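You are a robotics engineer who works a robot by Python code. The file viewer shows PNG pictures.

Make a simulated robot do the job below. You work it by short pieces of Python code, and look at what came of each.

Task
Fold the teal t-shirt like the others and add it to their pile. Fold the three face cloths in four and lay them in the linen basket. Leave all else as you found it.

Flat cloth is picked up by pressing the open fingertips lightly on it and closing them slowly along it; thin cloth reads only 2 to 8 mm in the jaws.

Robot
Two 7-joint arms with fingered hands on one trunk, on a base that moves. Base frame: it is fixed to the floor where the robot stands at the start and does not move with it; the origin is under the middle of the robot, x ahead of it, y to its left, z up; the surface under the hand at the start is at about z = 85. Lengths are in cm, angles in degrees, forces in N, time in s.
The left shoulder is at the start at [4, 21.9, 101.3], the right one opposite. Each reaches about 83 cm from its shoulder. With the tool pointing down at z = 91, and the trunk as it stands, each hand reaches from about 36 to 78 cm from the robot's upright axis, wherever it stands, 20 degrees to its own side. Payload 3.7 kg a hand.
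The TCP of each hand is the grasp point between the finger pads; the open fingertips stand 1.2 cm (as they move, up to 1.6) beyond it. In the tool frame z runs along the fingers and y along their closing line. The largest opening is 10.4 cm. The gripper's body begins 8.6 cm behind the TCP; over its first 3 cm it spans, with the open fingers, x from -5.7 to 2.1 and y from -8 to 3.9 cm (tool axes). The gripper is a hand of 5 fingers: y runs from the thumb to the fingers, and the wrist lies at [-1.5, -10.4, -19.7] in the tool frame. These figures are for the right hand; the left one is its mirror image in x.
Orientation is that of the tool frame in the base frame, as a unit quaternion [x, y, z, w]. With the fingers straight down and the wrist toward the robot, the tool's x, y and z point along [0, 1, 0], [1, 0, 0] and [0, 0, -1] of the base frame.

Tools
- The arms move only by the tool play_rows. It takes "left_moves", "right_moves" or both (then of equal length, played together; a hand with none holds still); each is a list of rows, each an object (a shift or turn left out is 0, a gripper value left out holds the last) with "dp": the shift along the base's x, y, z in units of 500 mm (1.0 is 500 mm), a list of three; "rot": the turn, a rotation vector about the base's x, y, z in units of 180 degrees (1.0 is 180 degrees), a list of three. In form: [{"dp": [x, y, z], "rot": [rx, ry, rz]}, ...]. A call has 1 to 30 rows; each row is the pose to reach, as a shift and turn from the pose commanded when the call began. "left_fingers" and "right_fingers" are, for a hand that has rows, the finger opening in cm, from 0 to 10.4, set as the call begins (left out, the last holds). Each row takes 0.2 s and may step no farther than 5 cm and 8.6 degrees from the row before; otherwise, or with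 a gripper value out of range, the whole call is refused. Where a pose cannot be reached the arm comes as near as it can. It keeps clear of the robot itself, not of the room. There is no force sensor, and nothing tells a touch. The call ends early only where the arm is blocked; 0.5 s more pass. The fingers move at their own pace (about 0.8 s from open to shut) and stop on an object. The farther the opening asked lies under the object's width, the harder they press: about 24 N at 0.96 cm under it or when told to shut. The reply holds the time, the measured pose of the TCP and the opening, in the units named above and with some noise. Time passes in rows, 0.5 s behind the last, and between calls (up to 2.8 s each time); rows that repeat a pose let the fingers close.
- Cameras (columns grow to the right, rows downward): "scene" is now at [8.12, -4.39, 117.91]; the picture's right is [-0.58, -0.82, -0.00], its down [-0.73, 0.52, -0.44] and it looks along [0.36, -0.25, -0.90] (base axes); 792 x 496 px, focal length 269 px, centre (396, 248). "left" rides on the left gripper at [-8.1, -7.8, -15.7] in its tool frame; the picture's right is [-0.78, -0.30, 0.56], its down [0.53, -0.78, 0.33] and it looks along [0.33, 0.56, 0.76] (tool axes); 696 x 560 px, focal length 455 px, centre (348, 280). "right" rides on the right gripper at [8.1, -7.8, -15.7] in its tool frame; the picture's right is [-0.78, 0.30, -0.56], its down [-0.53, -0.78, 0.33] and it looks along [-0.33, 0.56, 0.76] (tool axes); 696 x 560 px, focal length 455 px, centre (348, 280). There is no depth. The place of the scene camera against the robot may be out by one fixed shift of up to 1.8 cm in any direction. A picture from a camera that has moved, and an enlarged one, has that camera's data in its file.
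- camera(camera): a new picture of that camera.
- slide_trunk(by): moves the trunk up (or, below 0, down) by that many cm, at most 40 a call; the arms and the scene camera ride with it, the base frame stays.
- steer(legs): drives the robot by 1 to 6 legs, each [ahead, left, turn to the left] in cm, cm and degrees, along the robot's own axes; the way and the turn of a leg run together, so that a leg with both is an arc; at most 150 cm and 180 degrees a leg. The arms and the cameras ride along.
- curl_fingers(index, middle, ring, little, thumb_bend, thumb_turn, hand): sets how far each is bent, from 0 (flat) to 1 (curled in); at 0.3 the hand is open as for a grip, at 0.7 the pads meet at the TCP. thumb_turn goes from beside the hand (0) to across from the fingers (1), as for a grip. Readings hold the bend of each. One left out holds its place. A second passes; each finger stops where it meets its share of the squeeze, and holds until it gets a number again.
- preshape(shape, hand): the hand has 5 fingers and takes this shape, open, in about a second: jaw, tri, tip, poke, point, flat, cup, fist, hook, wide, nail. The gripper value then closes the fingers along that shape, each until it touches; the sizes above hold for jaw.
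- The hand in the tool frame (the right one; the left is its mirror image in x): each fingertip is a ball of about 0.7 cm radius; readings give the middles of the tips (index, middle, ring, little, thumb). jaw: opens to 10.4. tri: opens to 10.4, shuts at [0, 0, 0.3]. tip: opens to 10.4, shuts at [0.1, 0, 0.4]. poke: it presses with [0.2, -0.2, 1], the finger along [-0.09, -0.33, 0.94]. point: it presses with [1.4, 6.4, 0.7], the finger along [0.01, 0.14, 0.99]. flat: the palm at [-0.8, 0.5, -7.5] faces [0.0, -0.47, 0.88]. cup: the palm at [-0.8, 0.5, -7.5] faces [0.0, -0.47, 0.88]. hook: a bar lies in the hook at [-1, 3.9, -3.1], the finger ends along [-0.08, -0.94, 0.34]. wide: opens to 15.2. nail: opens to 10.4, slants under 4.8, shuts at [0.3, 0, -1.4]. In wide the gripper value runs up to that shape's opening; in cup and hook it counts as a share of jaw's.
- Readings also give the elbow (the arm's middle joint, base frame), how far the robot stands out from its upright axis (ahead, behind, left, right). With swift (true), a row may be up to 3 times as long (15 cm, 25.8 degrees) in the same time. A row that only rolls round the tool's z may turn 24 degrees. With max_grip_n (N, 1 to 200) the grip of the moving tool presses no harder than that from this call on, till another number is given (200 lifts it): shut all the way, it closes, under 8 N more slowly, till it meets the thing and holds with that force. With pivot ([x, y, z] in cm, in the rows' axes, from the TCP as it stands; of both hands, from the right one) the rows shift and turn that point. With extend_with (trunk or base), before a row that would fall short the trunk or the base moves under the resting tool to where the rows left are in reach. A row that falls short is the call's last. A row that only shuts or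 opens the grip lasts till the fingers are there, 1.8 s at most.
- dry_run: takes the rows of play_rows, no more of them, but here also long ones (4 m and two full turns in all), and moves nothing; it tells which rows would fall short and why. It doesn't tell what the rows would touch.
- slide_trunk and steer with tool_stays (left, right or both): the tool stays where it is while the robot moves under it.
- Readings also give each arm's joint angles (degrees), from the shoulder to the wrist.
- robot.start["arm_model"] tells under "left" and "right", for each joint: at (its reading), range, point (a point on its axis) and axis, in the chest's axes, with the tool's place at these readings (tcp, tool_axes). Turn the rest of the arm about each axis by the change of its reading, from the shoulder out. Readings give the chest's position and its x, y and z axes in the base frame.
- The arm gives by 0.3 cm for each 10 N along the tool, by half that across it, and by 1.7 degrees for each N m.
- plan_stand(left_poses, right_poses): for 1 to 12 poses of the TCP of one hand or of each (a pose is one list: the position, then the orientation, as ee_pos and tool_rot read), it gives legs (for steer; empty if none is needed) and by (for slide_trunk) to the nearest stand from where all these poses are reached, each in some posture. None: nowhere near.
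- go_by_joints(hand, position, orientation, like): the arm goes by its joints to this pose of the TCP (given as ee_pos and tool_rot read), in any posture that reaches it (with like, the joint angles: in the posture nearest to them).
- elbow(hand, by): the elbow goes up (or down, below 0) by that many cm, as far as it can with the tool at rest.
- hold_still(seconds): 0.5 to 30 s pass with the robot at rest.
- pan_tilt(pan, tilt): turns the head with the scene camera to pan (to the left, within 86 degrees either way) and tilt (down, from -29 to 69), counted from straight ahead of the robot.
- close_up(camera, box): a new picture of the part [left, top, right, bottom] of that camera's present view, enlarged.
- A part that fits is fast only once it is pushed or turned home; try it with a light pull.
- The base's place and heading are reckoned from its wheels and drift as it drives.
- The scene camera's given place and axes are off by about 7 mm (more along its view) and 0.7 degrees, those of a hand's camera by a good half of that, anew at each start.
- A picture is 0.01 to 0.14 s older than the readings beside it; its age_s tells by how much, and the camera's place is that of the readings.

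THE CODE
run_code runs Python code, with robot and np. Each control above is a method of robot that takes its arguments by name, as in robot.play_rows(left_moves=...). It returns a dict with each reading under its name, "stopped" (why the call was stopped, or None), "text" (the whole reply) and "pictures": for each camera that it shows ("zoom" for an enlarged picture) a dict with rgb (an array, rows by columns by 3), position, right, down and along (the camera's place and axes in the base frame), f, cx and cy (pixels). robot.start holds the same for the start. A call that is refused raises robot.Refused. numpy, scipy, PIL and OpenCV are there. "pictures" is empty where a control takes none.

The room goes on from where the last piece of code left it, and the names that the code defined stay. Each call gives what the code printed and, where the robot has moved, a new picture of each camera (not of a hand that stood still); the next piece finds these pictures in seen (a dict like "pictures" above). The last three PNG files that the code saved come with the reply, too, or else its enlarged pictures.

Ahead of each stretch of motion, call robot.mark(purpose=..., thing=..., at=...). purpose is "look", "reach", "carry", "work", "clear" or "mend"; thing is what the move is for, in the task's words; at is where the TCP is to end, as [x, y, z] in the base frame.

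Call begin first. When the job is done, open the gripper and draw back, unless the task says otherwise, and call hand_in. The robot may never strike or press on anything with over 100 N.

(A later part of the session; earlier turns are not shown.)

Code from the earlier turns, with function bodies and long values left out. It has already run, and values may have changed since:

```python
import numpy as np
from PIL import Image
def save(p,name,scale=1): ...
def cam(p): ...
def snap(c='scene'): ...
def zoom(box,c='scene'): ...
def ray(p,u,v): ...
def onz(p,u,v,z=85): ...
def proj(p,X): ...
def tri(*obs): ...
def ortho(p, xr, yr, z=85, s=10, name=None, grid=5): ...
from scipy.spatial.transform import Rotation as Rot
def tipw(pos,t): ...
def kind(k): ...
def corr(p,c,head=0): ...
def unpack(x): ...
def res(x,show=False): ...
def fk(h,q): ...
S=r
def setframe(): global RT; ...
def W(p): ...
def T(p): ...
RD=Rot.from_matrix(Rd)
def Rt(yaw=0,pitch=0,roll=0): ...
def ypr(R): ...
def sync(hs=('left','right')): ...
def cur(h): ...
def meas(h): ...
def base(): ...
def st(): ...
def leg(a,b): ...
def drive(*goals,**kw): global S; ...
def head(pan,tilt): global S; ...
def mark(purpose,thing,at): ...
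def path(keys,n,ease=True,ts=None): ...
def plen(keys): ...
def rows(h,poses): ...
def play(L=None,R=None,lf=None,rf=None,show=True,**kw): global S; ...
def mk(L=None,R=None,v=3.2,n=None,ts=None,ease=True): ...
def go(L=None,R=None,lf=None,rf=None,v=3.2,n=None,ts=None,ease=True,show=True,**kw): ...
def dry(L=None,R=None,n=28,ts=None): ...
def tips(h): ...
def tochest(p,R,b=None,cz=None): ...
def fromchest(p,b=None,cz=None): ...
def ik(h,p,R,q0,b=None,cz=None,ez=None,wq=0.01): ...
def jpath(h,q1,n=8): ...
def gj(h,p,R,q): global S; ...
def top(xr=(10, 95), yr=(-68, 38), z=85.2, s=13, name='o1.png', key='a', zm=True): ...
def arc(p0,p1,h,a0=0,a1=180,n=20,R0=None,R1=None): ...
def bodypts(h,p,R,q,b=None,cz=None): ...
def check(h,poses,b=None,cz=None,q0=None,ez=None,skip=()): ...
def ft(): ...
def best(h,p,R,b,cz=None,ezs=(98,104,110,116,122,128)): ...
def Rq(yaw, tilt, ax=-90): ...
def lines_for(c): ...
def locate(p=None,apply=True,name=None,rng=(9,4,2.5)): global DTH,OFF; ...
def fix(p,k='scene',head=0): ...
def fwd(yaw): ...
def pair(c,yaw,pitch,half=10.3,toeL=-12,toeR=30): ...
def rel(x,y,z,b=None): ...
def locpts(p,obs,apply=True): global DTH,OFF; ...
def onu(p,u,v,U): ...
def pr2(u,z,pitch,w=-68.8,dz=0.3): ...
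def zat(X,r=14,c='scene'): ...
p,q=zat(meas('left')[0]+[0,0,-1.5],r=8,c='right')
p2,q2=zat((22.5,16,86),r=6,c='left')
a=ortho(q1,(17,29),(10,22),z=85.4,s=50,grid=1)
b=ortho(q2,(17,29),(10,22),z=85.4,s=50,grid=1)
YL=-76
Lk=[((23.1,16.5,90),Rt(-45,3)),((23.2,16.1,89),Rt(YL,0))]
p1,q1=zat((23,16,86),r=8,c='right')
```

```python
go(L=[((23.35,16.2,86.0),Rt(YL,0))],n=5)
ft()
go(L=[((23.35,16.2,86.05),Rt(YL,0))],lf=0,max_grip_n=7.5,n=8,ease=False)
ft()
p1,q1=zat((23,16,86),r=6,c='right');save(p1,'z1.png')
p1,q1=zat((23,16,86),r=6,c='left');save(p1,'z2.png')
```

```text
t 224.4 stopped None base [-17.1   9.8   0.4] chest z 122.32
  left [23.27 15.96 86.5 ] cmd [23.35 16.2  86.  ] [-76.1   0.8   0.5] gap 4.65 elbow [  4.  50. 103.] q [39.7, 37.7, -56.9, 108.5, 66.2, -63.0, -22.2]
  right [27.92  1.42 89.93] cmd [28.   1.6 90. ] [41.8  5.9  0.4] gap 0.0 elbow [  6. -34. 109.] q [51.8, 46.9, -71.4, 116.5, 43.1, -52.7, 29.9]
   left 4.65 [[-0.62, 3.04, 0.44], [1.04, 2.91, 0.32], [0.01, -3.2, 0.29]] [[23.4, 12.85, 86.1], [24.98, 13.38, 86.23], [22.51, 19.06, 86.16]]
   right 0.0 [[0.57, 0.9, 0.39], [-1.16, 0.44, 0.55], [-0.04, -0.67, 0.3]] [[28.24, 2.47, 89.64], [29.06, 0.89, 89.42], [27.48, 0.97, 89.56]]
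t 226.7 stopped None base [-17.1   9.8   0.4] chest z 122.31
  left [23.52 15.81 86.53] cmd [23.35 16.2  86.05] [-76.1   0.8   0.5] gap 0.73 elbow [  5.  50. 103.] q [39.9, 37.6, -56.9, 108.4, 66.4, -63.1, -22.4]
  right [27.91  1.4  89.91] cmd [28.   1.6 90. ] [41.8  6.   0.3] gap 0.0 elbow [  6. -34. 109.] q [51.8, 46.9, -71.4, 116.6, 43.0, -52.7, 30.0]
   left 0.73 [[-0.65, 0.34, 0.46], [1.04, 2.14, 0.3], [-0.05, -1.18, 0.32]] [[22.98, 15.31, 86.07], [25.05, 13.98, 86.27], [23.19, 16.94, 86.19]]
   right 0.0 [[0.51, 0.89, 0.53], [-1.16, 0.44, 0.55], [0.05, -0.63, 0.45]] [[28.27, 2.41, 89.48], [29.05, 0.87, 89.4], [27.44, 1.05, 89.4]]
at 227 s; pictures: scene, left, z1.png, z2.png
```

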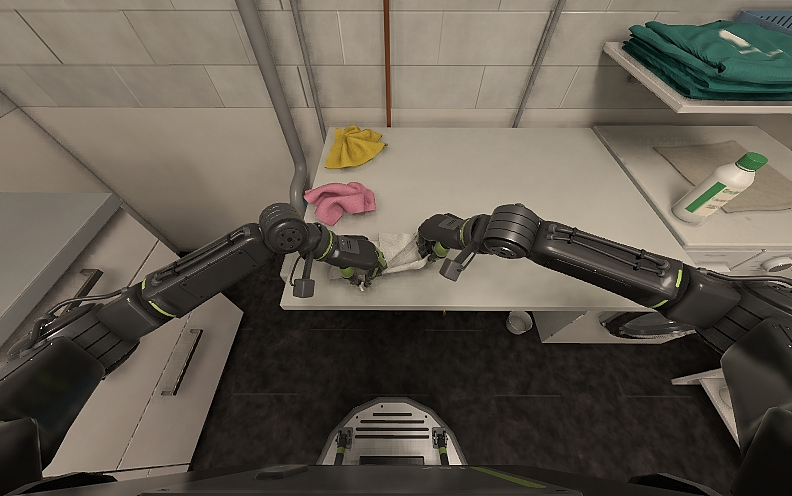

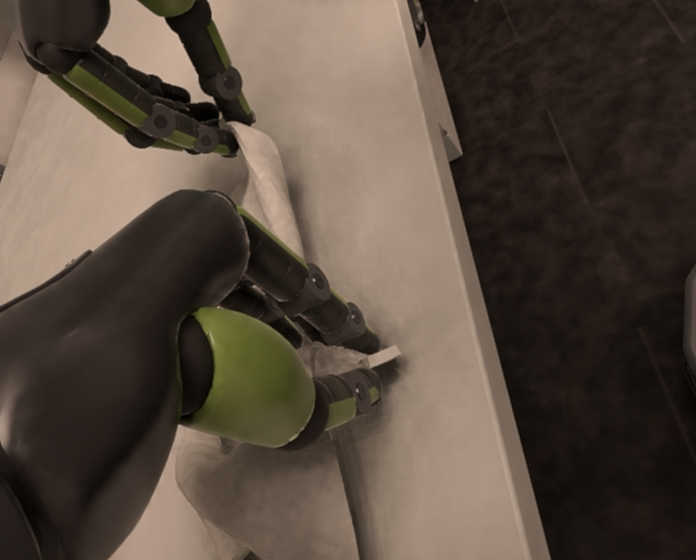

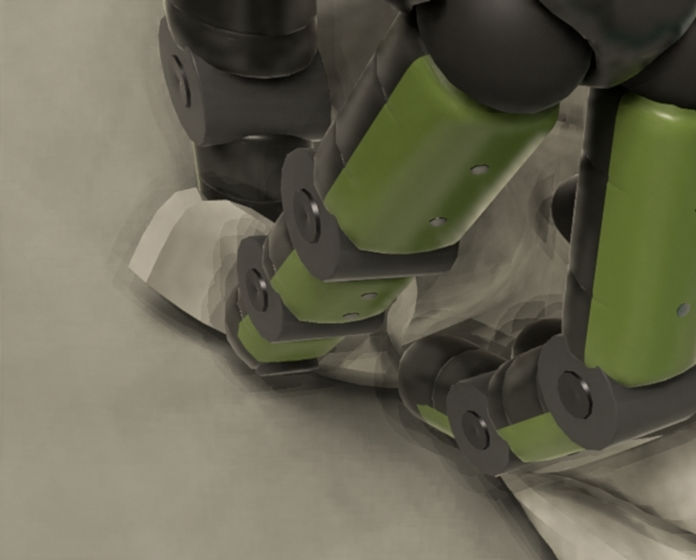

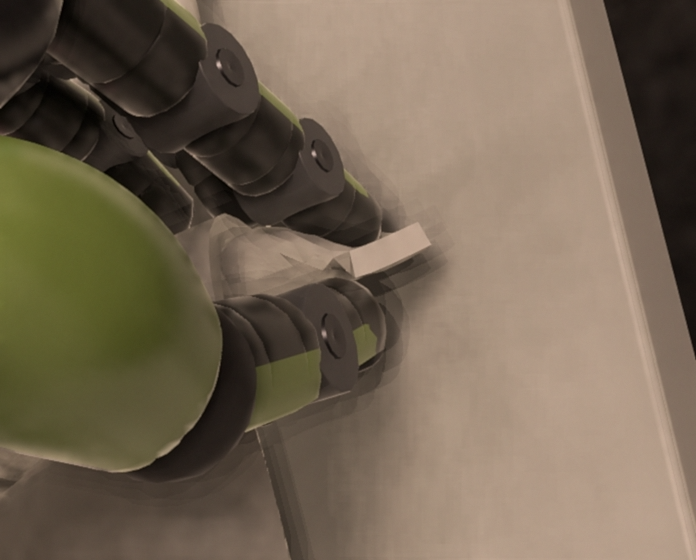

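```python
Lk=[((23.4,16,89.5),Rt(YL,0)),((26,14,100),Rt(-50,4)),((30,10,113.5),Rt(-20,8))]
Rk=[((28,0.8,92),Rt(42,6)),((29,-4,101),Rt(32,7)),((30,-10,113.5),Rt(20,8))]
dry(L=Lk,R=Rk)
mark('work','white face cloth',(30,-10,113.5))
go(L=Lk,R=Rk,lf=0,rf=0,max_grip_n=11,n=20,ts=[0,.15,.55,1])
ft()
p,q=zat((30,0,100),r=22);save(p,'z1.png')
```

```text
every row is in reach
left fingertips at the last pose, as now bent (base frame): [[27.7, 13.6, 113.1], [29.7, 15.1, 113.5], [30.4, 16.7, 113.8], [28.7, 18.4, 114.9], [26.3, 14.6, 113.0]]
right fingertips at the last pose, as now bent (base frame): [[31.0, -4.4, 113.0], [31.5, -6.2, 113.0], [31.7, -7.8, 113.4], [32.5, -9.2, 114.6], [30.0, -5.7, 112.9]]
t 231.7 stopped None base [-17.1   9.8   0.4] chest z 122.33
  left [ 30.05   9.93 113.47] cmd [ 30.   10.  113.5] [-20.1   8.1   0.1] gap 0.57 elbow [ 17.  39. 114.] q [72.3, 16.4, -51.4, 115.3, 43.1, -104.4, 51.5]
  right [ 29.93 -10.22 113.5 ] cmd [ 30.  -10.  113.5] [19.8  8.1  0. ] gap 0.0 elbow [  4. -39. 120.] q [76.9, 60.9, -54.6, 123.8, 68.7, -78.6, 39.6]
   left 0.57 [[-0.68, 0.48, 0.49], [1.11, 1.72, 0.31], [0.46, -0.91, 0.32]] [[30.32, 9.11, 113.05], [32.07, 10.38, 113.41], [29.4, 10.66, 113.03]]
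   right 0.0 [[0.51, 0.89, 0.53], [-1.22, 0.62, 0.43], [0.05, -0.63, 0.45]] [[30.66, -9.41, 113.1], [30.98, -11.14, 113.16], [29.39, -10.36, 112.97]]
at 233 s; pictures: scene, right, left, z1.png
```

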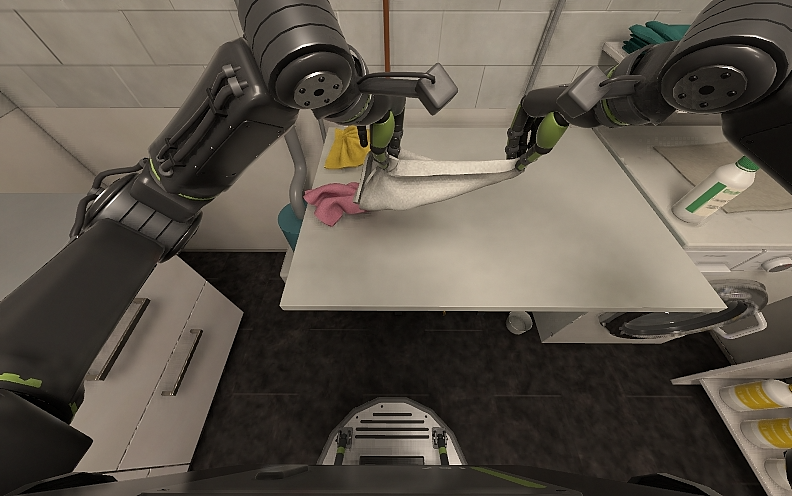

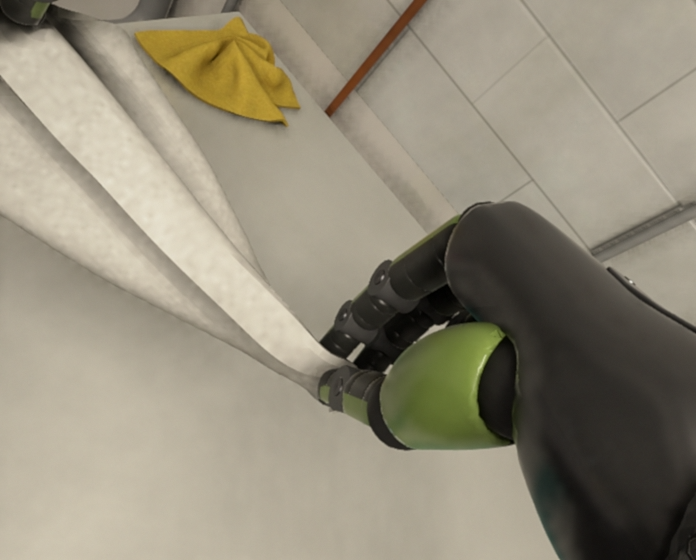

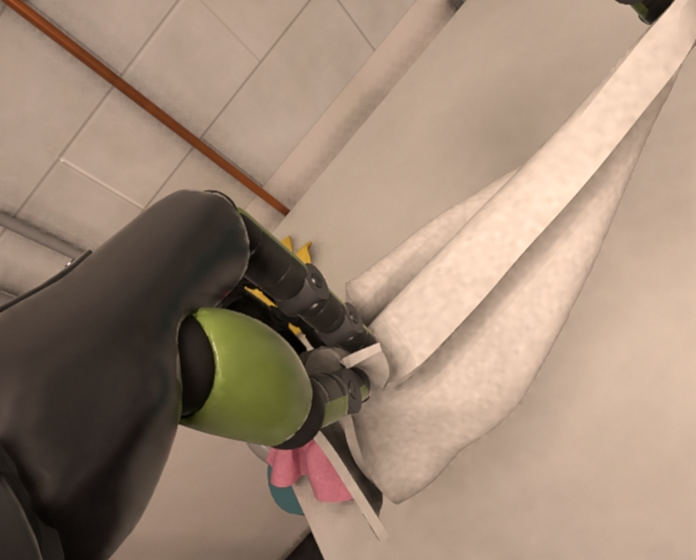

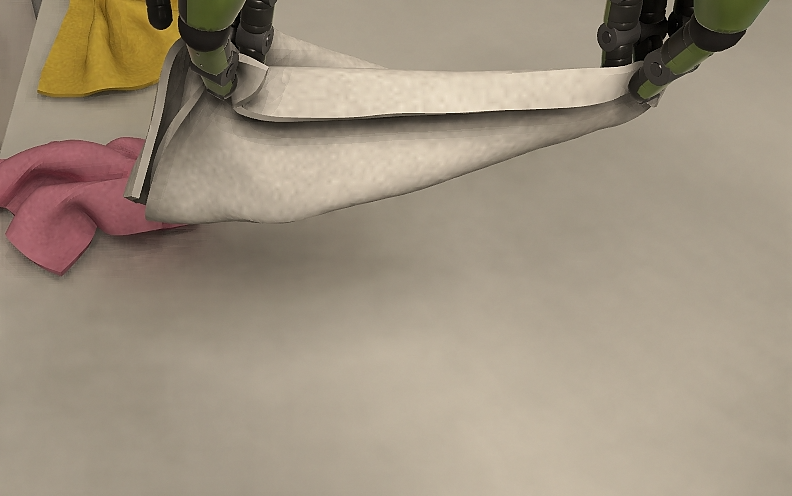

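```python
p,q=zat(meas('left')[0]+[0,0,-2],r=7);save(p,'z1.png')
p,q=zat(meas('left')[0]+[0,0,-1],r=7,c='left');save(p,'z2.png')
p=zoom([0,0,250,200],'right');save(p,'z3.png')
print({k:v for k,v in S.items() if k not in('text','pictures')})
```

```text
{'stopped': None, 't': 231.7, 'left_ee_pos': [27.45, 14.5, 113.47], 'left_tool_rot': [0.771, 0.633, 0.046, 0.054], 'left_finger_gap': 0.57, 'left_shape': 'jaw', 'left_bend': [0.69, 0.62, 0.61, 0.71, 0.68, 1.0], 'left_fingertips': [[-0.68, 0.48, 0.49], [1.11, 1.72, 0.31], [2.75, 1.91, 0.02], [4.33, 0.78, -1.3], [0.46, -0.91, 0.32]], 'left_joint angles': [72.3, 16.4, -51.4, 115.3, 43.1, -104.4, 51.5], 'left_elbow': [9.71, 41.57, 114.32], 'right_ee_pos': [30.43, -5.43, 113.5], 'right_tool_rot': [0.509, 0.858, 0.061, 0.036], 'right_finger_gap': 0.0, 'right_shape': 'jaw', 'right_bend': [0.67, 0.7, 0.72, 0.72, 0.7, 1.0], 'right_fingertips': [[0.51, 0.89, 0.53], [-1.22, 0.62, 0.43], [-2.6, 0.0, 0.03], [-4.26, 0.24, -1.13], [0.05, -0.63, 0.45]], 'right_joint angles': [76.9, 60.9, -54.6, 123.8, 68.7, -78.6, 39.6], 'right_elbow': [9.06, -37.99, 119.76], "left joints allow a turn about the tool's z of": [210.0, -140.0], "right joints allow a turn about the tool's z of": [150.0, -200.0], 'trunk travel left (down, up)': [-46.0, 1.1], 'robot x, y, heading': [-19.09, 7.17, 9.2], 'stands out': [52.9, 29.7, 36.2, 56.4], 'chest position': [-18.75, 7.11, 122.33], 'chest axes': [[0.9876, 0.1569, -0.0025], [-0.1569, 0.9876, 0.0012], [0.0027, -0.0007, 1.0]], 'head pan, tilt': [0.1, 53.9]}
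at 233 s; pictures: z1.png, z2.png, z3.png
```

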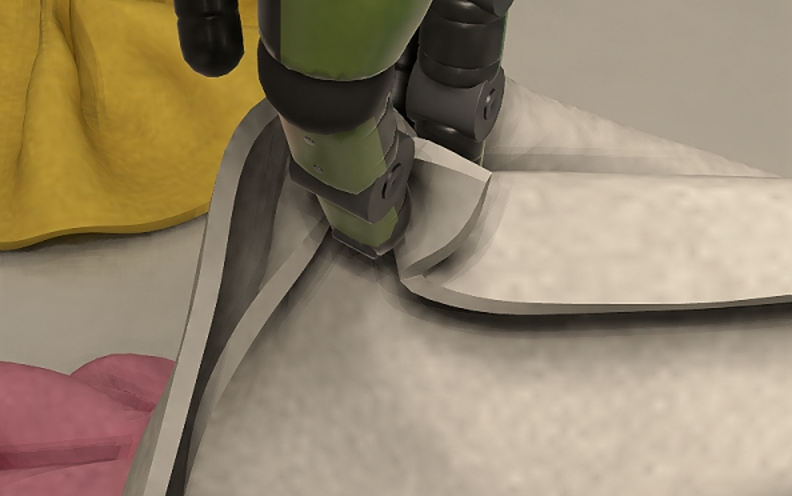

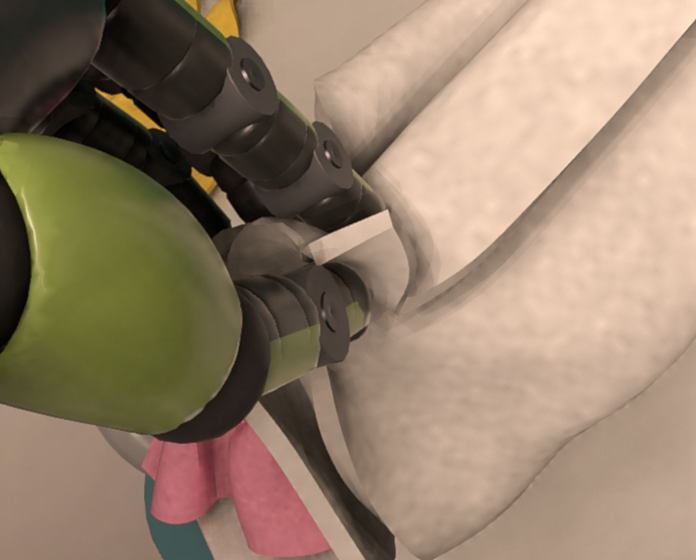

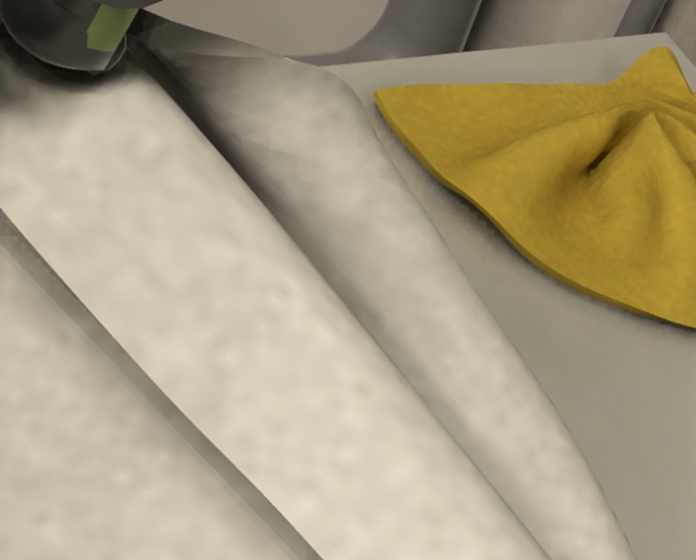

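```python
mark('mend','white face cloth',cur('left')[0])
S=robot.curl_fingers(middle=0.35,ring=0.35,little=0.35,hand='left')
print(S['left_bend'],S['left_fingertips'],S['left_finger_gap'])
p,q=zat((30,0,100),r=22);save(p,'z1.png')
p,q=zat(meas('left')[0]+[0,0,-1],r=9,c='left');save(p,'z2.png')
```

```text
[0.69, 0.44, 0.42, 0.54, 0.69, 1.0] [[-0.68, 0.48, 0.49], [1.04, 4.0, 0.62], [2.74, 4.36, 0.22], [4.3, 2.95, -1.09], [0.42, -0.9, 0.19]] 0.18
at 236 s; pictures: scene, left, z1.png, z2.png
```

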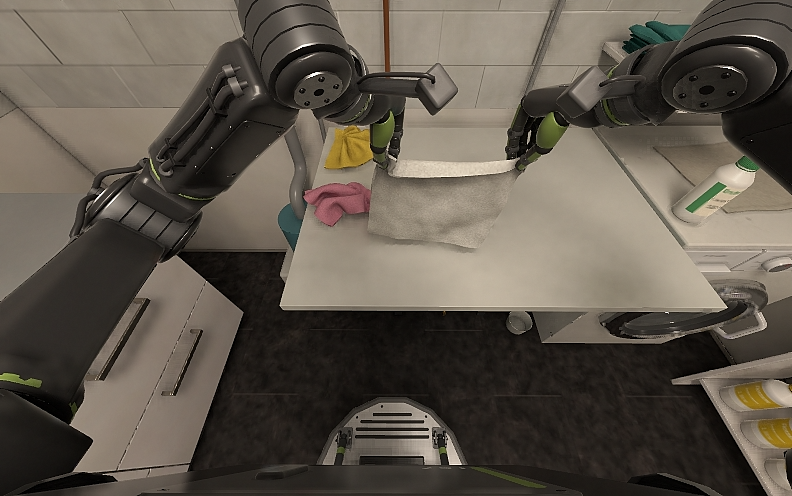

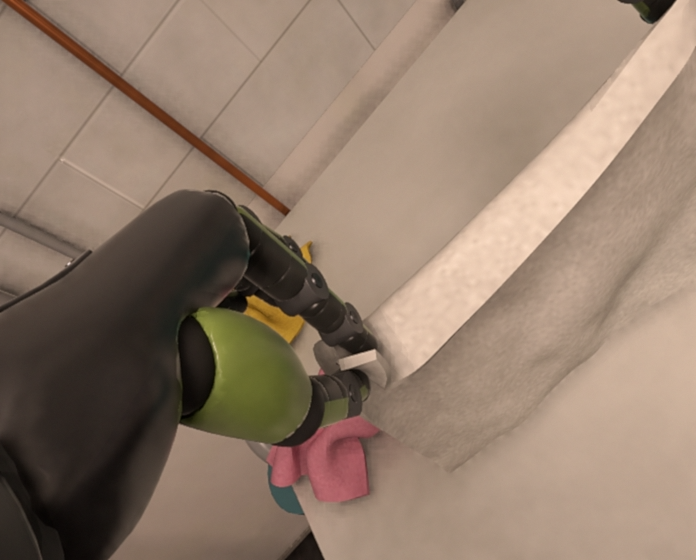

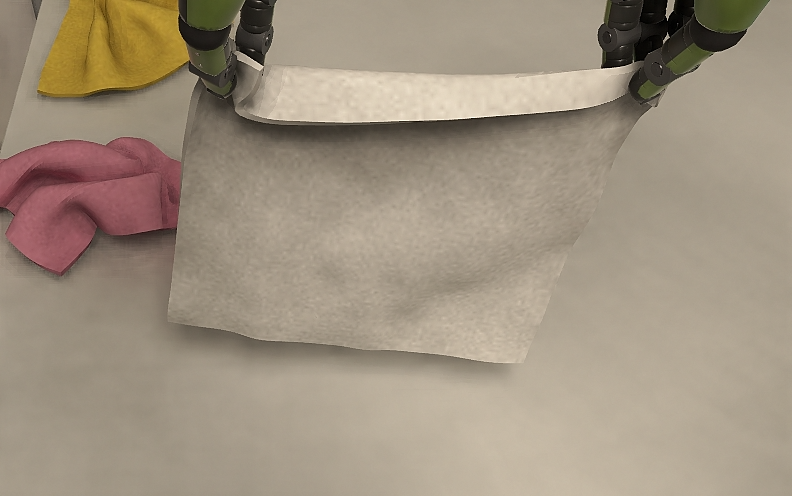

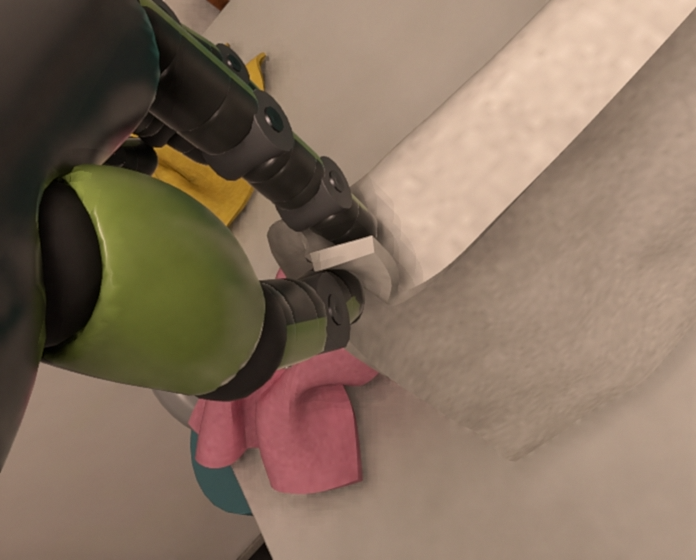

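```python
p,qs=zat((30,0,100),r=22);p2,ql=zat(meas('left')[0]+[0,0,-1],r=9,c='left')
print('BL',tri((qs,168,321),(ql,515,460)))
pr_=snap('right');qr=fix(pr_,'right');save(pr_,'r1.png')
for u in(29,30,31,32): print(u,onu(qs,168,321,u),onu(qs,524,363,u),onu(qs,350,347,u))
p3,q3=zat(meas('right')[0],r=6);save(p3,'z1.png')
p4,q4=zat(meas('right')[0],r=6,c='right');save(p4,'z2.png')
```

```text
BL (array([33.5, 15.7, 87.9]), [0.12, 0.12])
29 [29.  14.7 93.8] [ 29.  -10.6  88.9] [29.   2.2 90.8]
30 [30.  14.9 92.5] [ 30.  -11.1  87.5] [30.   2.  89.4]
31 [31.  15.1 91.2] [ 31.  -11.7  86. ] [31.   1.8 88. ]
32 [32.  15.3 89.8] [ 32.  -12.2  84.5] [32.   1.6 86.6]
at 239 s; pictures: r1.png, z1.png, z2.png
```

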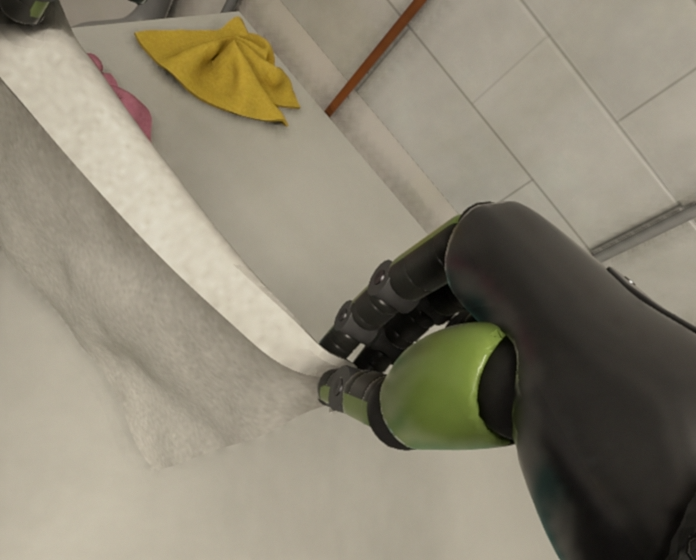

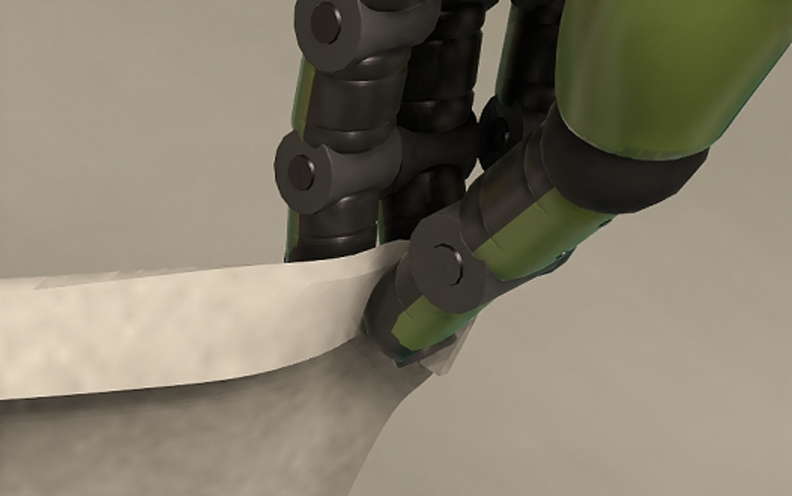

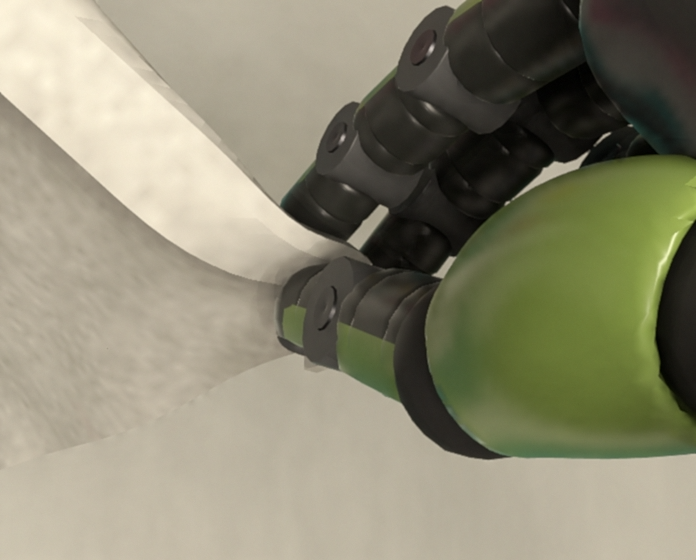

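```python
BR=tri((qs,524,363),(qr,155,469));print('BR',BR)
print(np.linalg.norm(BR[0]-np.array([33.5,15.7,87.9])))
print('v1',tri((qs,237,111),(ql,398,302)),'cornerA',tri((qs,262,66),(ql,373,240)))
print('Bcorner',tri((q3,440,374),(q4,308,370)))
for yl in(-85,-100):
    check('left',[((30,11,112),Rt(yl,0)),((40,11,104),Rt(yl,0)),((45,11,98),Rt(yl,0)),((36,11,93),Rt(yl,0)),((28,11,87),Rt(yl,0))])
check('right',[((30,-12,112),Rt(15,8)),((45,-12,98),Rt(15,15)),((28,-12,87),Rt(15,30))])
```

```text
BR (array([ 29.6, -10.3,  88.6]), [0.49, 0.49])
26.300190113381312
v1 (array([ 29.5,   9.7, 111. ]), [0.02, 0.02]) cornerA (array([ 29.1,   8.4, 114. ]), [0.01, 0.01])
Bcorner (array([ 29.4, -11.3, 111.5]), [0.14, 0.14])
left [ 30  11 112] [-85.  -0.   0.] q [69, 14, -38, 90, 79, -99, -22] err 0.0 lim 16 el [16, 38, 113] (np.float64(22.1), 'elbow', 'table')
left [ 40  11 104] [-85.  -0.   0.] q [70, 8, -42, 60, 75, -89, -46] err 0.0 lim 26 el [17, 35, 113] (np.float64(22.0), 'elbow', 'table')
left [45 11 98] [-85.  -0.   0.] q [74, 0, -43, 31, 74, -81, -65] err 0.0 lim 23 el [18, 31, 115] (np.float64(20.3), 'thumbbase', 'table')
left [36 11 93] [-85.  -0.   0.] q [55, 13, -45, 72, 71, -81, -46] err 0.0 lim 34 el [13, 38, 105] (np.float64(15.3), 'thumbbase', 'table')
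left [28 11 87] [-85.  -0.   0.] q [41, 19, -47, 91, 65, -77, -39] err 0.0 lim 38 el [8, 41, 100] (np.float64(9.3), 'thumbbase', 'table')
left [ 30  11 112] [-100.   -0.    0.] q [69, 9, -34, 82, 82, -107, -38] err 0.0 lim 8 el [17, 36, 113] (np.float64(21.7), 'elbow', 'table')
left [ 40  11 104] [-100.   -0.    0.] q [74, 3, -39, 47, 76, -97, -65] err 0.0 lim 18 el [18, 32, 115] (np.float64(23.9), 'elbow', 'table')
left [45 11 98] [-100.   -0.    0.] q [83, -8, -47, 8, 82, -86, -89] err 1.17 lim 6 el [18, 26, 120] (np.float64(20.3), 'thumbbase', 'table')
left [36 11 93] [-100.   -0.    0.] q [79, -11, -41, 2, 76, -87, -93] err 5.31 lim 0 el [17, 25, 118] (np.float64(15.3), 'thumbbase', 'table')
left [28 11 87] [-100.   -0.    0.] q [70, -12, -30, 2, 64, -86, -96] err 10.22 lim 0 el [16, 24, 114] (np.float64(9.3), 'thumbbase', 'table')
right [ 30 -12 112] [15.  8.  0.] q [75, 64, -55, 125, 65, -78, 43] err 0.0 lim 19 el [3, -40, 119] (np.float64(31.8), 'elbow', 'table')
right [ 45 -12  98] [15. 15. -0.] q [61, 49, -64, 94, 46, -49, 34] err 0.0 lim 50 el [7, -35, 113] (np.float64(18.6), 'thumbbase', 'table')
right [ 28 -12  87] [15. 30.  0.] q [-7, 50, -24, 121, -5, -32, 51] err 0.0 lim 23 el [-13, -36, 101] (np.float64(5.3), 'thumbbase', 'table')
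at 239 s; pictures: none, as the robot has not moved
```

```python
def Rq(yaw,pitch): return Rot.from_euler('y',-pitch,degrees=True)*Rot.from_euler('z',yaw,degrees=True)*RD
mark('work','white face cloth',(30.3,-13.2,112))
Lk=[((30.3,9.2,112),Rq(-80,6))];Rk=[((30.3,-13.2,112),Rq(12,8))]
dry(L=Lk,R=Rk)
go(L=Lk,R=Rk,n=12)
ft()
p,qs=zat((30,-2,100),r=22);save(p,'z1.png')
p2,ql=zat(meas('left')[0]+[0,0,-1],r=9,c='left');save(p2,'z2.png')
```

```text
every row is in reach
left fingertips at the last pose, as now bent (base frame): [[27.4, 13.1, 111.4], [30.6, 9.0, 111.8], [32.2, 9.6, 112.4], [33.4, 10.1, 114.1], [27.9, 14.7, 111.8]]
right fingertips at the last pose, as now bent (base frame): [[31.9, -7.6, 111.5], [32.3, -9.4, 111.5], [32.2, -11.1, 112.0], [32.8, -12.5, 113.3], [30.7, -8.7, 111.4]]
t 242.3 stopped None base [-17.1   9.8   0.4] chest z 122.33
  left [ 30.29   8.71 112.04] cmd [ 30.3   9.2 112. ] [-80.2   1.4   5.8] gap 0.35 elbow [ 16.  40. 114.] q [72.1, 18.2, -46.8, 97.0, 78.0, -88.9, -14.4]
  right [ 30.21 -13.23 111.86] cmd [ 30.3 -13.2 112. ] [12.4  7.7 -1.3] gap 0.0 elbow [  2. -40. 119.] q [75.0, 63.8, -55.4, 125.2, 63.7, -80.3, 44.5]
   left 0.35 [[-0.67, 0.74, 0.52], [1.03, 5.39, 0.38], [0.33, -0.87, 0.17]] [[29.81, 7.87, 111.47], [32.26, 3.58, 111.9], [30.48, 9.63, 111.88]]
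   right 0.0 [[0.61, 0.99, 0.5], [-1.22, 0.62, 0.43], [0.05, -0.63, 0.45]] [[31.11, -12.41, 111.48], [31.13, -14.28, 111.54], [29.66, -13.31, 111.33]]
at 243 s; pictures: scene, right, left, z1.png, z2.png
```

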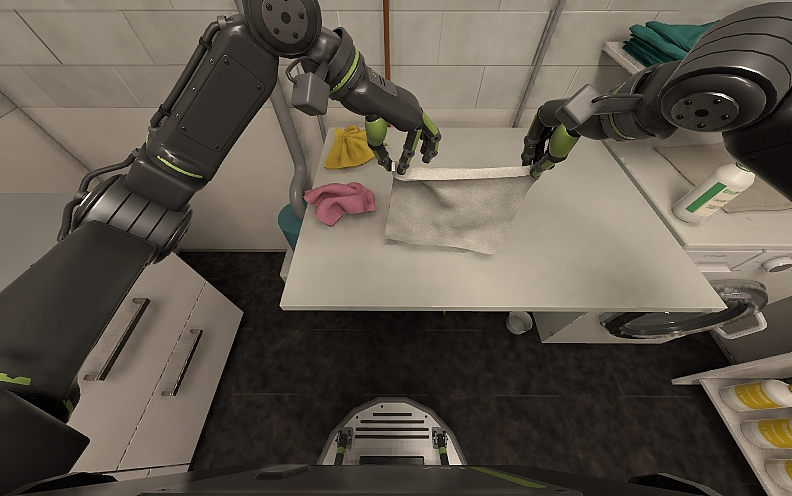

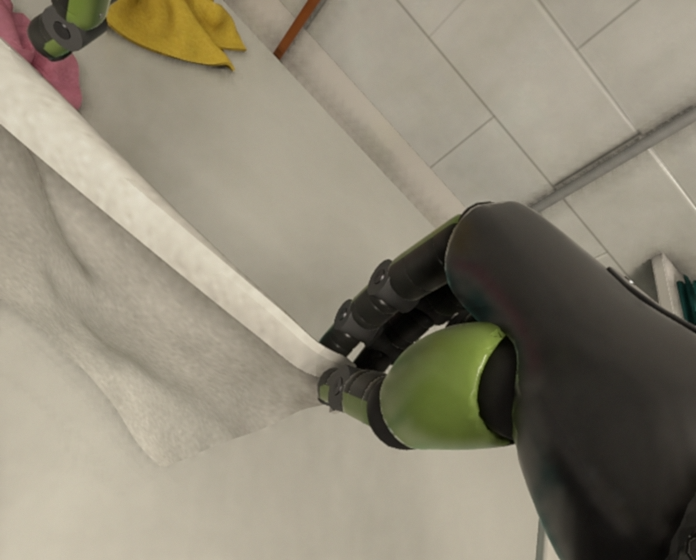

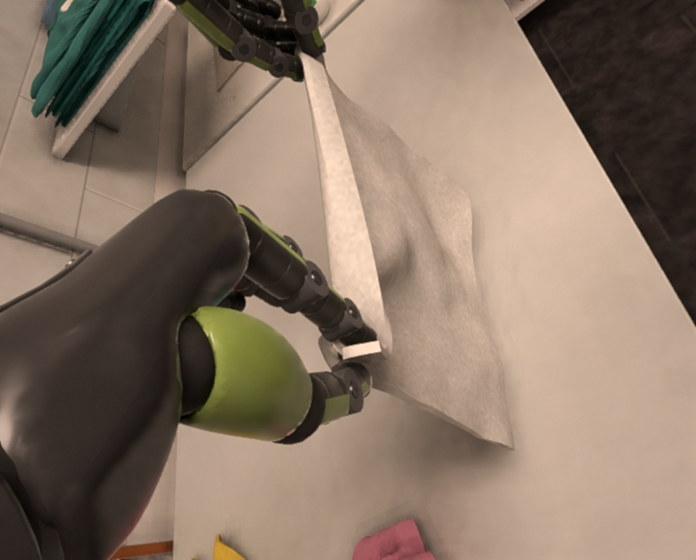

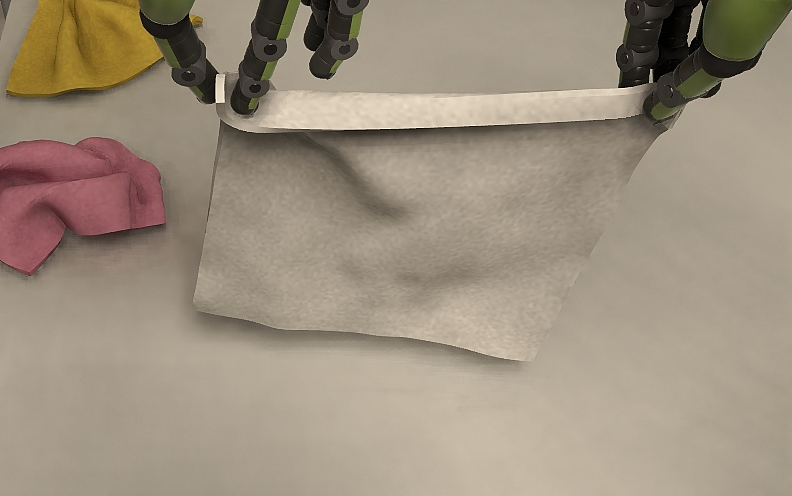

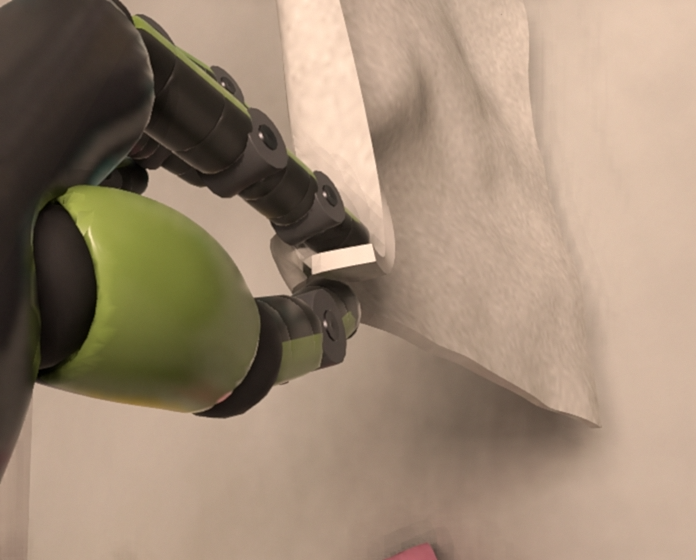

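```python
qr=fix(seen['right'],'right')
print('BL',tri((qs,194,305),(ql,601,428)),'BR',tri((qs,532,360),(qr,161,467)))
Lk=[((33.5,8.8,109.3),Rq(-80,10)),((39,8.8,106),Rq(-80,14)),((47.5,8.8,97.8),Rq(-78,20))]
Rk=[((33.5,-13.2,109.3),Rq(12,10)),((39,-13.2,106),Rq(12,14)),((47.5,-13.2,97.8),Rq(12,20))]
dry(L=Lk,R=Rk)
check('left',Lk+[((40,9,96),Rt(-80,15,10)),((35,9,88),Rt(-80,30,10))])
```

```text
BL (array([32.3, 11.2, 91.3]), [0.14, 0.14]) BR (array([ 30.1, -13.7,  87.9]), [0.19, 0.19])
every row is in reach
left fingertips at the last pose, as now bent (base frame): [[44.8, 15.0, 97.2], [47.8, 11.3, 98.2], [49.2, 11.9, 99.1], [49.9, 12.4, 101.1], [44.9, 16.8, 97.6]]
right fingertips at the last pose, as now bent (base frame): [[49.1, -5.0, 97.5], [49.3, -6.8, 97.5], [49.2, -8.4, 97.9], [49.5, -9.9, 99.2], [47.8, -6.1, 97.1]]
left [ 33.5   8.8 109.3] [-80.1   1.7   9.9] q [70, 18, -49, 92, 73, -84, -21] err 0.0 lim 31 el [16, 40, 113] (np.float64(23.1), 'elbow', 'table')
left [ 39.    8.8 106. ] [-80.3   2.4  13.8] q [69, 16, -51, 82, 70, -77, -32] err 0.0 lim 38 el [16, 39, 112] (np.float64(22.1), 'elbow', 'table')
left [47.5  8.8 97.8] [-78.7   4.1  19.6] q [66, 9, -53, 59, 67, -61, -50] err 0.0 lim 32 el [16, 35, 111] (np.float64(19.3), 'thumbbase', 'table')
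left [40  9 96] [-80.  15.  10.] q [54, 18, -47, 77, 77, -61, -47] err 0.0 lim 41 el [12, 40, 106] (np.float64(16.5), 'elbow', 'table')
left [35  9 88] [-80.  30.  10.] q [33, 21, -40, 82, 87, -48, -67] err 0.0 lim 44 el [4, 42, 98] (np.float64(6.3), 'thumbbase', 'table')
at 243 s; pictures: scene
```

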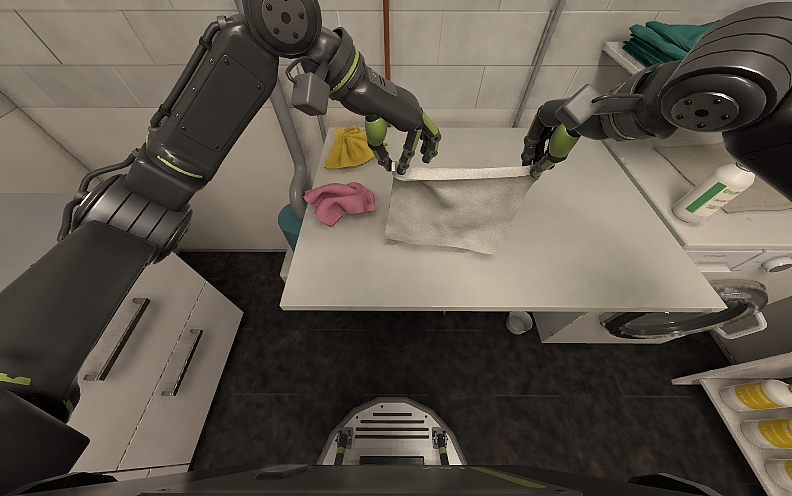

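```python
p,qs=zat((30,-2,100),r=22);save(p,'z1.png')
p2=snap('left');ql=fix(p2,'left');save(p2,'z2.png')
p3=snap('right');qr=fix(p3,'right');save(p3,'z3.png')
```

```text
at 243 s; pictures: z1.png, z2.png, z3.png
```

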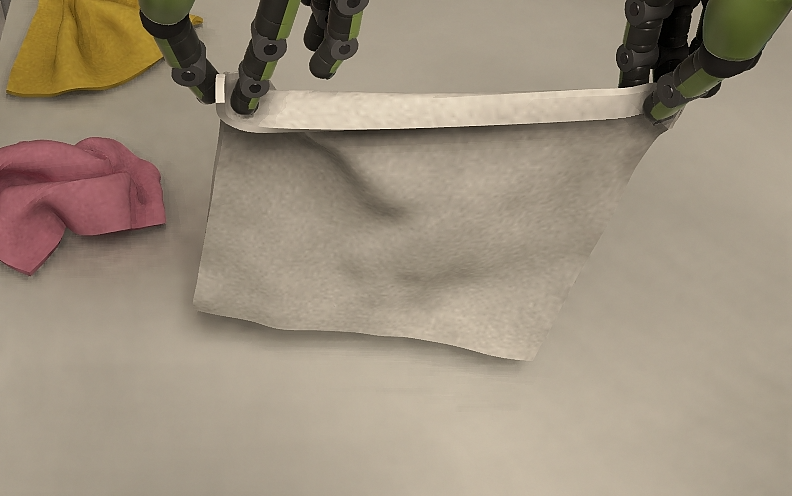

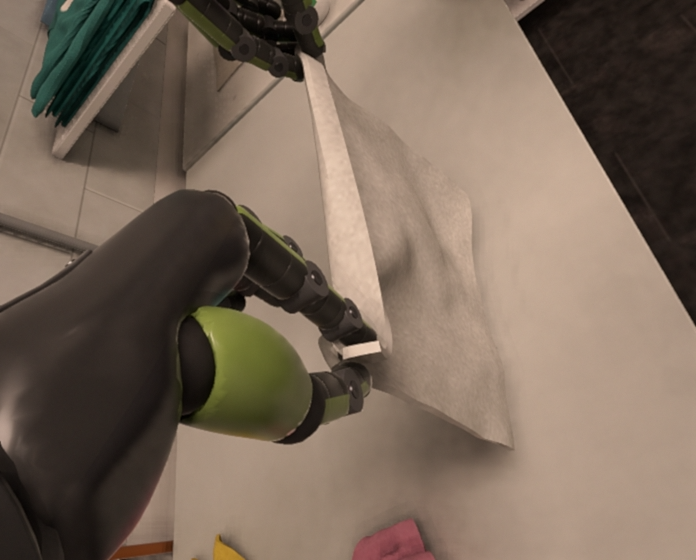

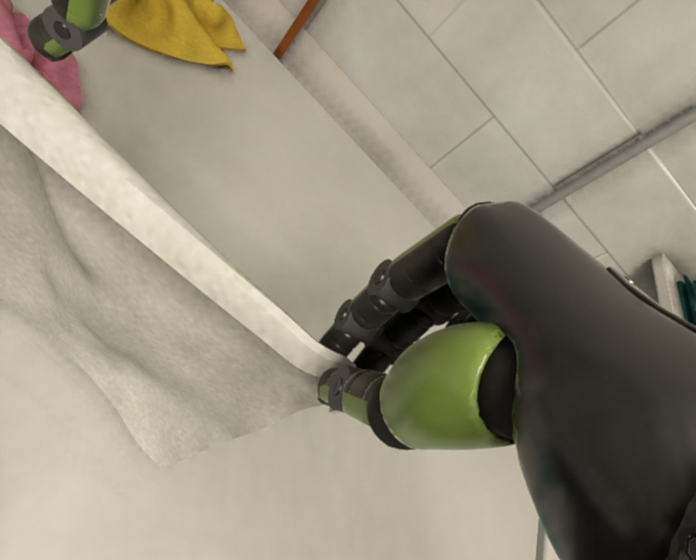

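```python
Lk=[((32.5,8.7,108.5),Rq(-80,9)),((37.5,8.7,104),Rq(-80,13)),((46,8.7,95.7),Rq(-78,18))]
Rk=[((32.5,-13.1,109.5),Rq(12,10)),((37.5,-13.1,105.8),Rq(12,13)),((46,-13.1,97.5),Rq(12,18))]
mark('work','white face cloth',(46,-13.1,97.5))
go(L=Lk,R=Rk,n=15)
ft()
q=top((22,56),(-24,20),85.3,20)
p,qs=zat((38,-2,90),r=22);save(p,'z1.png')
```

```text
t 246.4 stopped None base [-17.1   9.8   0.4] chest z 122.23
  left [45.95  8.31 95.69] cmd [46.   8.7 95.7] [-78.9   4.   17.4] gap 0.26 elbow [ 16.  36. 109.] q [63.0, 10.0, -52.1, 62.7, 66.3, -61.6, -47.9]
  right [ 45.83 -13.25  97.35] cmd [ 46.  -13.1  97.5] [12.4 17.3 -3.8] gap 0.0 elbow [  7. -35. 112.] q [60.2, 48.8, -64.2, 95.1, 35.7, -49.9, 40.4]
   left 0.26 [[-0.65, 0.66, 0.56], [1.03, 5.39, 0.38], [0.33, -0.87, 0.17]] [[45.65, 7.52, 95.01], [48.06, 3.24, 96.01], [46.15, 9.22, 95.57]]
   right 0.0 [[0.61, 0.99, 0.5], [-1.22, 0.62, 0.43], [0.05, -0.63, 0.45]] [[46.78, -12.45, 97.13], [46.77, -14.32, 97.2], [45.37, -13.33, 96.73]]
at 246 s; pictures: scene, right, left, o1.png, z1.png
```

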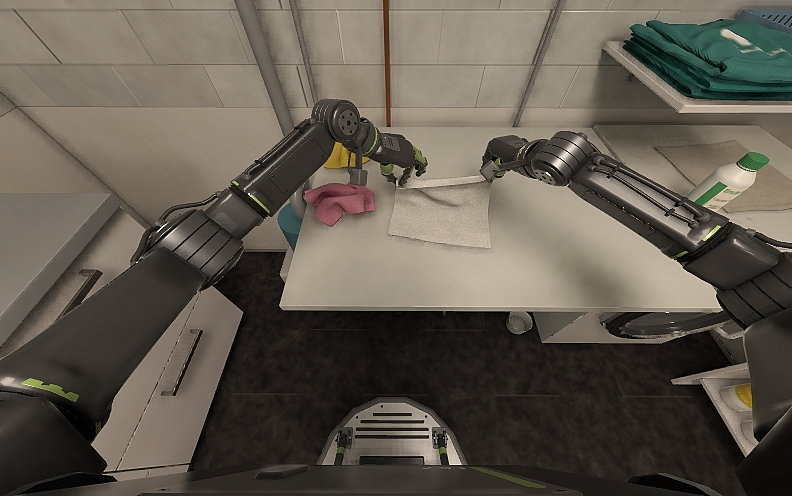

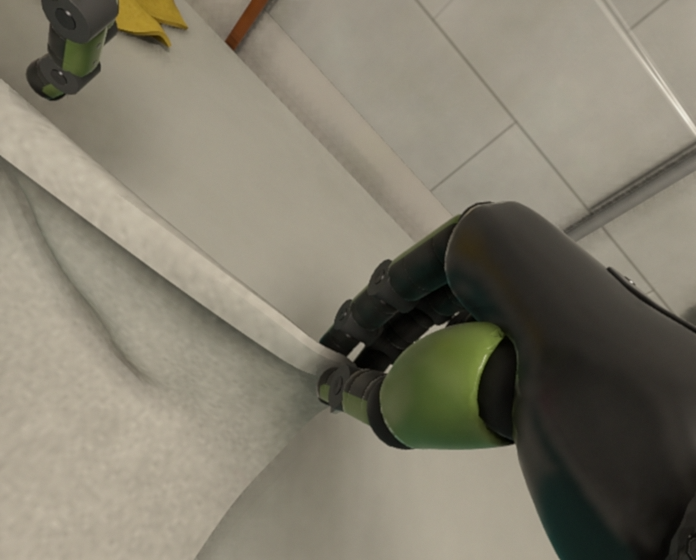

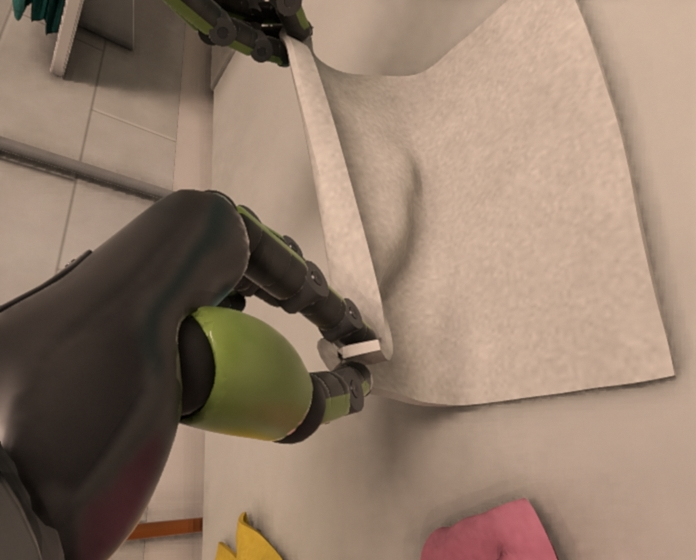

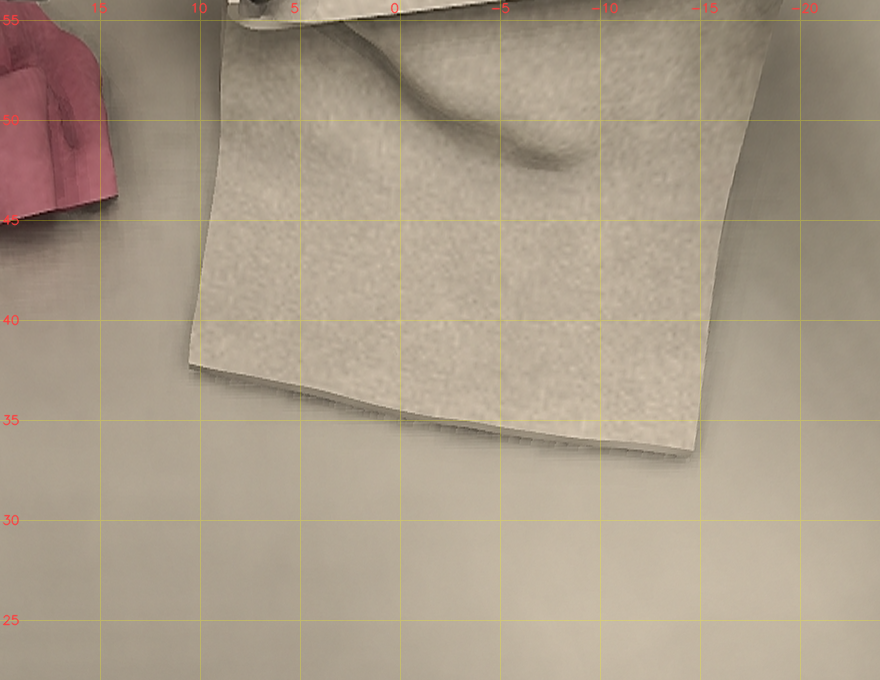

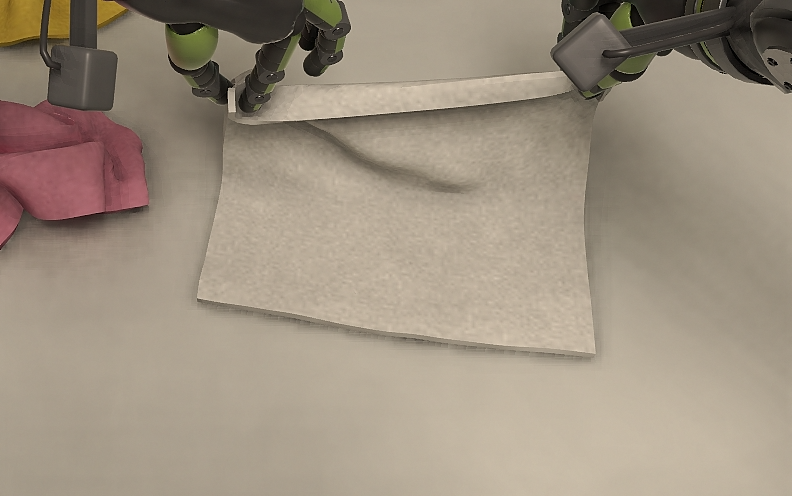

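```python
Lk=[((43.2,8.1,93.8),Rt(-82,12,14)),((40.6,7.8,90.8),Rt(-86,22,10)),((39.2,7.6,87.6),Rt(-88,28,6))]
Rk=[((41.7,-13.6,95.5),Rt(9,20)),((37.7,-13.8,91.9),Rt(7,25)),((35.5,-13.9,87.6),Rt(5,28))]
dry(L=Lk,R=Rk)
mark('work','white face cloth',(35.5,-13.9,87.6))
go(L=Lk,R=Rk,n=13)
ft()
q=top((22,56),(-24,20),85.6,20)
p,qs=zat((41,-2,87),r=20);save(p,'z1.png')
```

```text
every row is in reach
left fingertips at the last pose, as now bent (base frame): [[36.5, 12.5, 87.4], [38.9, 8.9, 89.8], [40.5, 9.5, 90.3], [41.6, 10.7, 91.8], [37.1, 14.1, 87.1]]
right fingertips at the last pose, as now bent (base frame): [[37.4, -7.6, 87.5], [37.5, -9.4, 87.4], [37.1, -11.0, 87.5], [37.1, -12.7, 88.7], [36.1, -8.5, 86.9]]
t 249.4 stopped None base [-17.1   9.8   0.4] chest z 122.24
  left [39.23  7.56 87.38] cmd [39.2  7.6 87.6] [-88.3  27.9   6.3] gap 0.2 elbow [ 11.  36. 101.] q [45.6, 10.9, -38.2, 56.2, 94.4, -62.7, -81.3]
  right [ 35.49 -14.1   87.41] cmd [ 35.5 -13.9  87.6] [ 4.8 27.6  0.3] gap 0.0 elbow [ -4. -37. 106.] q [26.7, 56.5, -56.0, 111.8, -9.9, -44.1, 76.6]
   left 0.2 [[-0.63, 0.77, 0.56], [1.03, 5.39, 0.38], [0.33, -0.64, 0.27]] [[38.69, 6.57, 87.19], [40.44, 2.7, 89.67], [39.57, 8.03, 86.88]]
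   right 0.0 [[0.61, 0.99, 0.5], [-1.22, 0.62, 0.43], [-0.04, -0.63, 0.3]] [[36.55, -13.39, 87.43], [36.35, -15.25, 87.31], [35.08, -14.17, 86.85]]
at 249 s; pictures: scene, right, left, o1.png, z1.png
```

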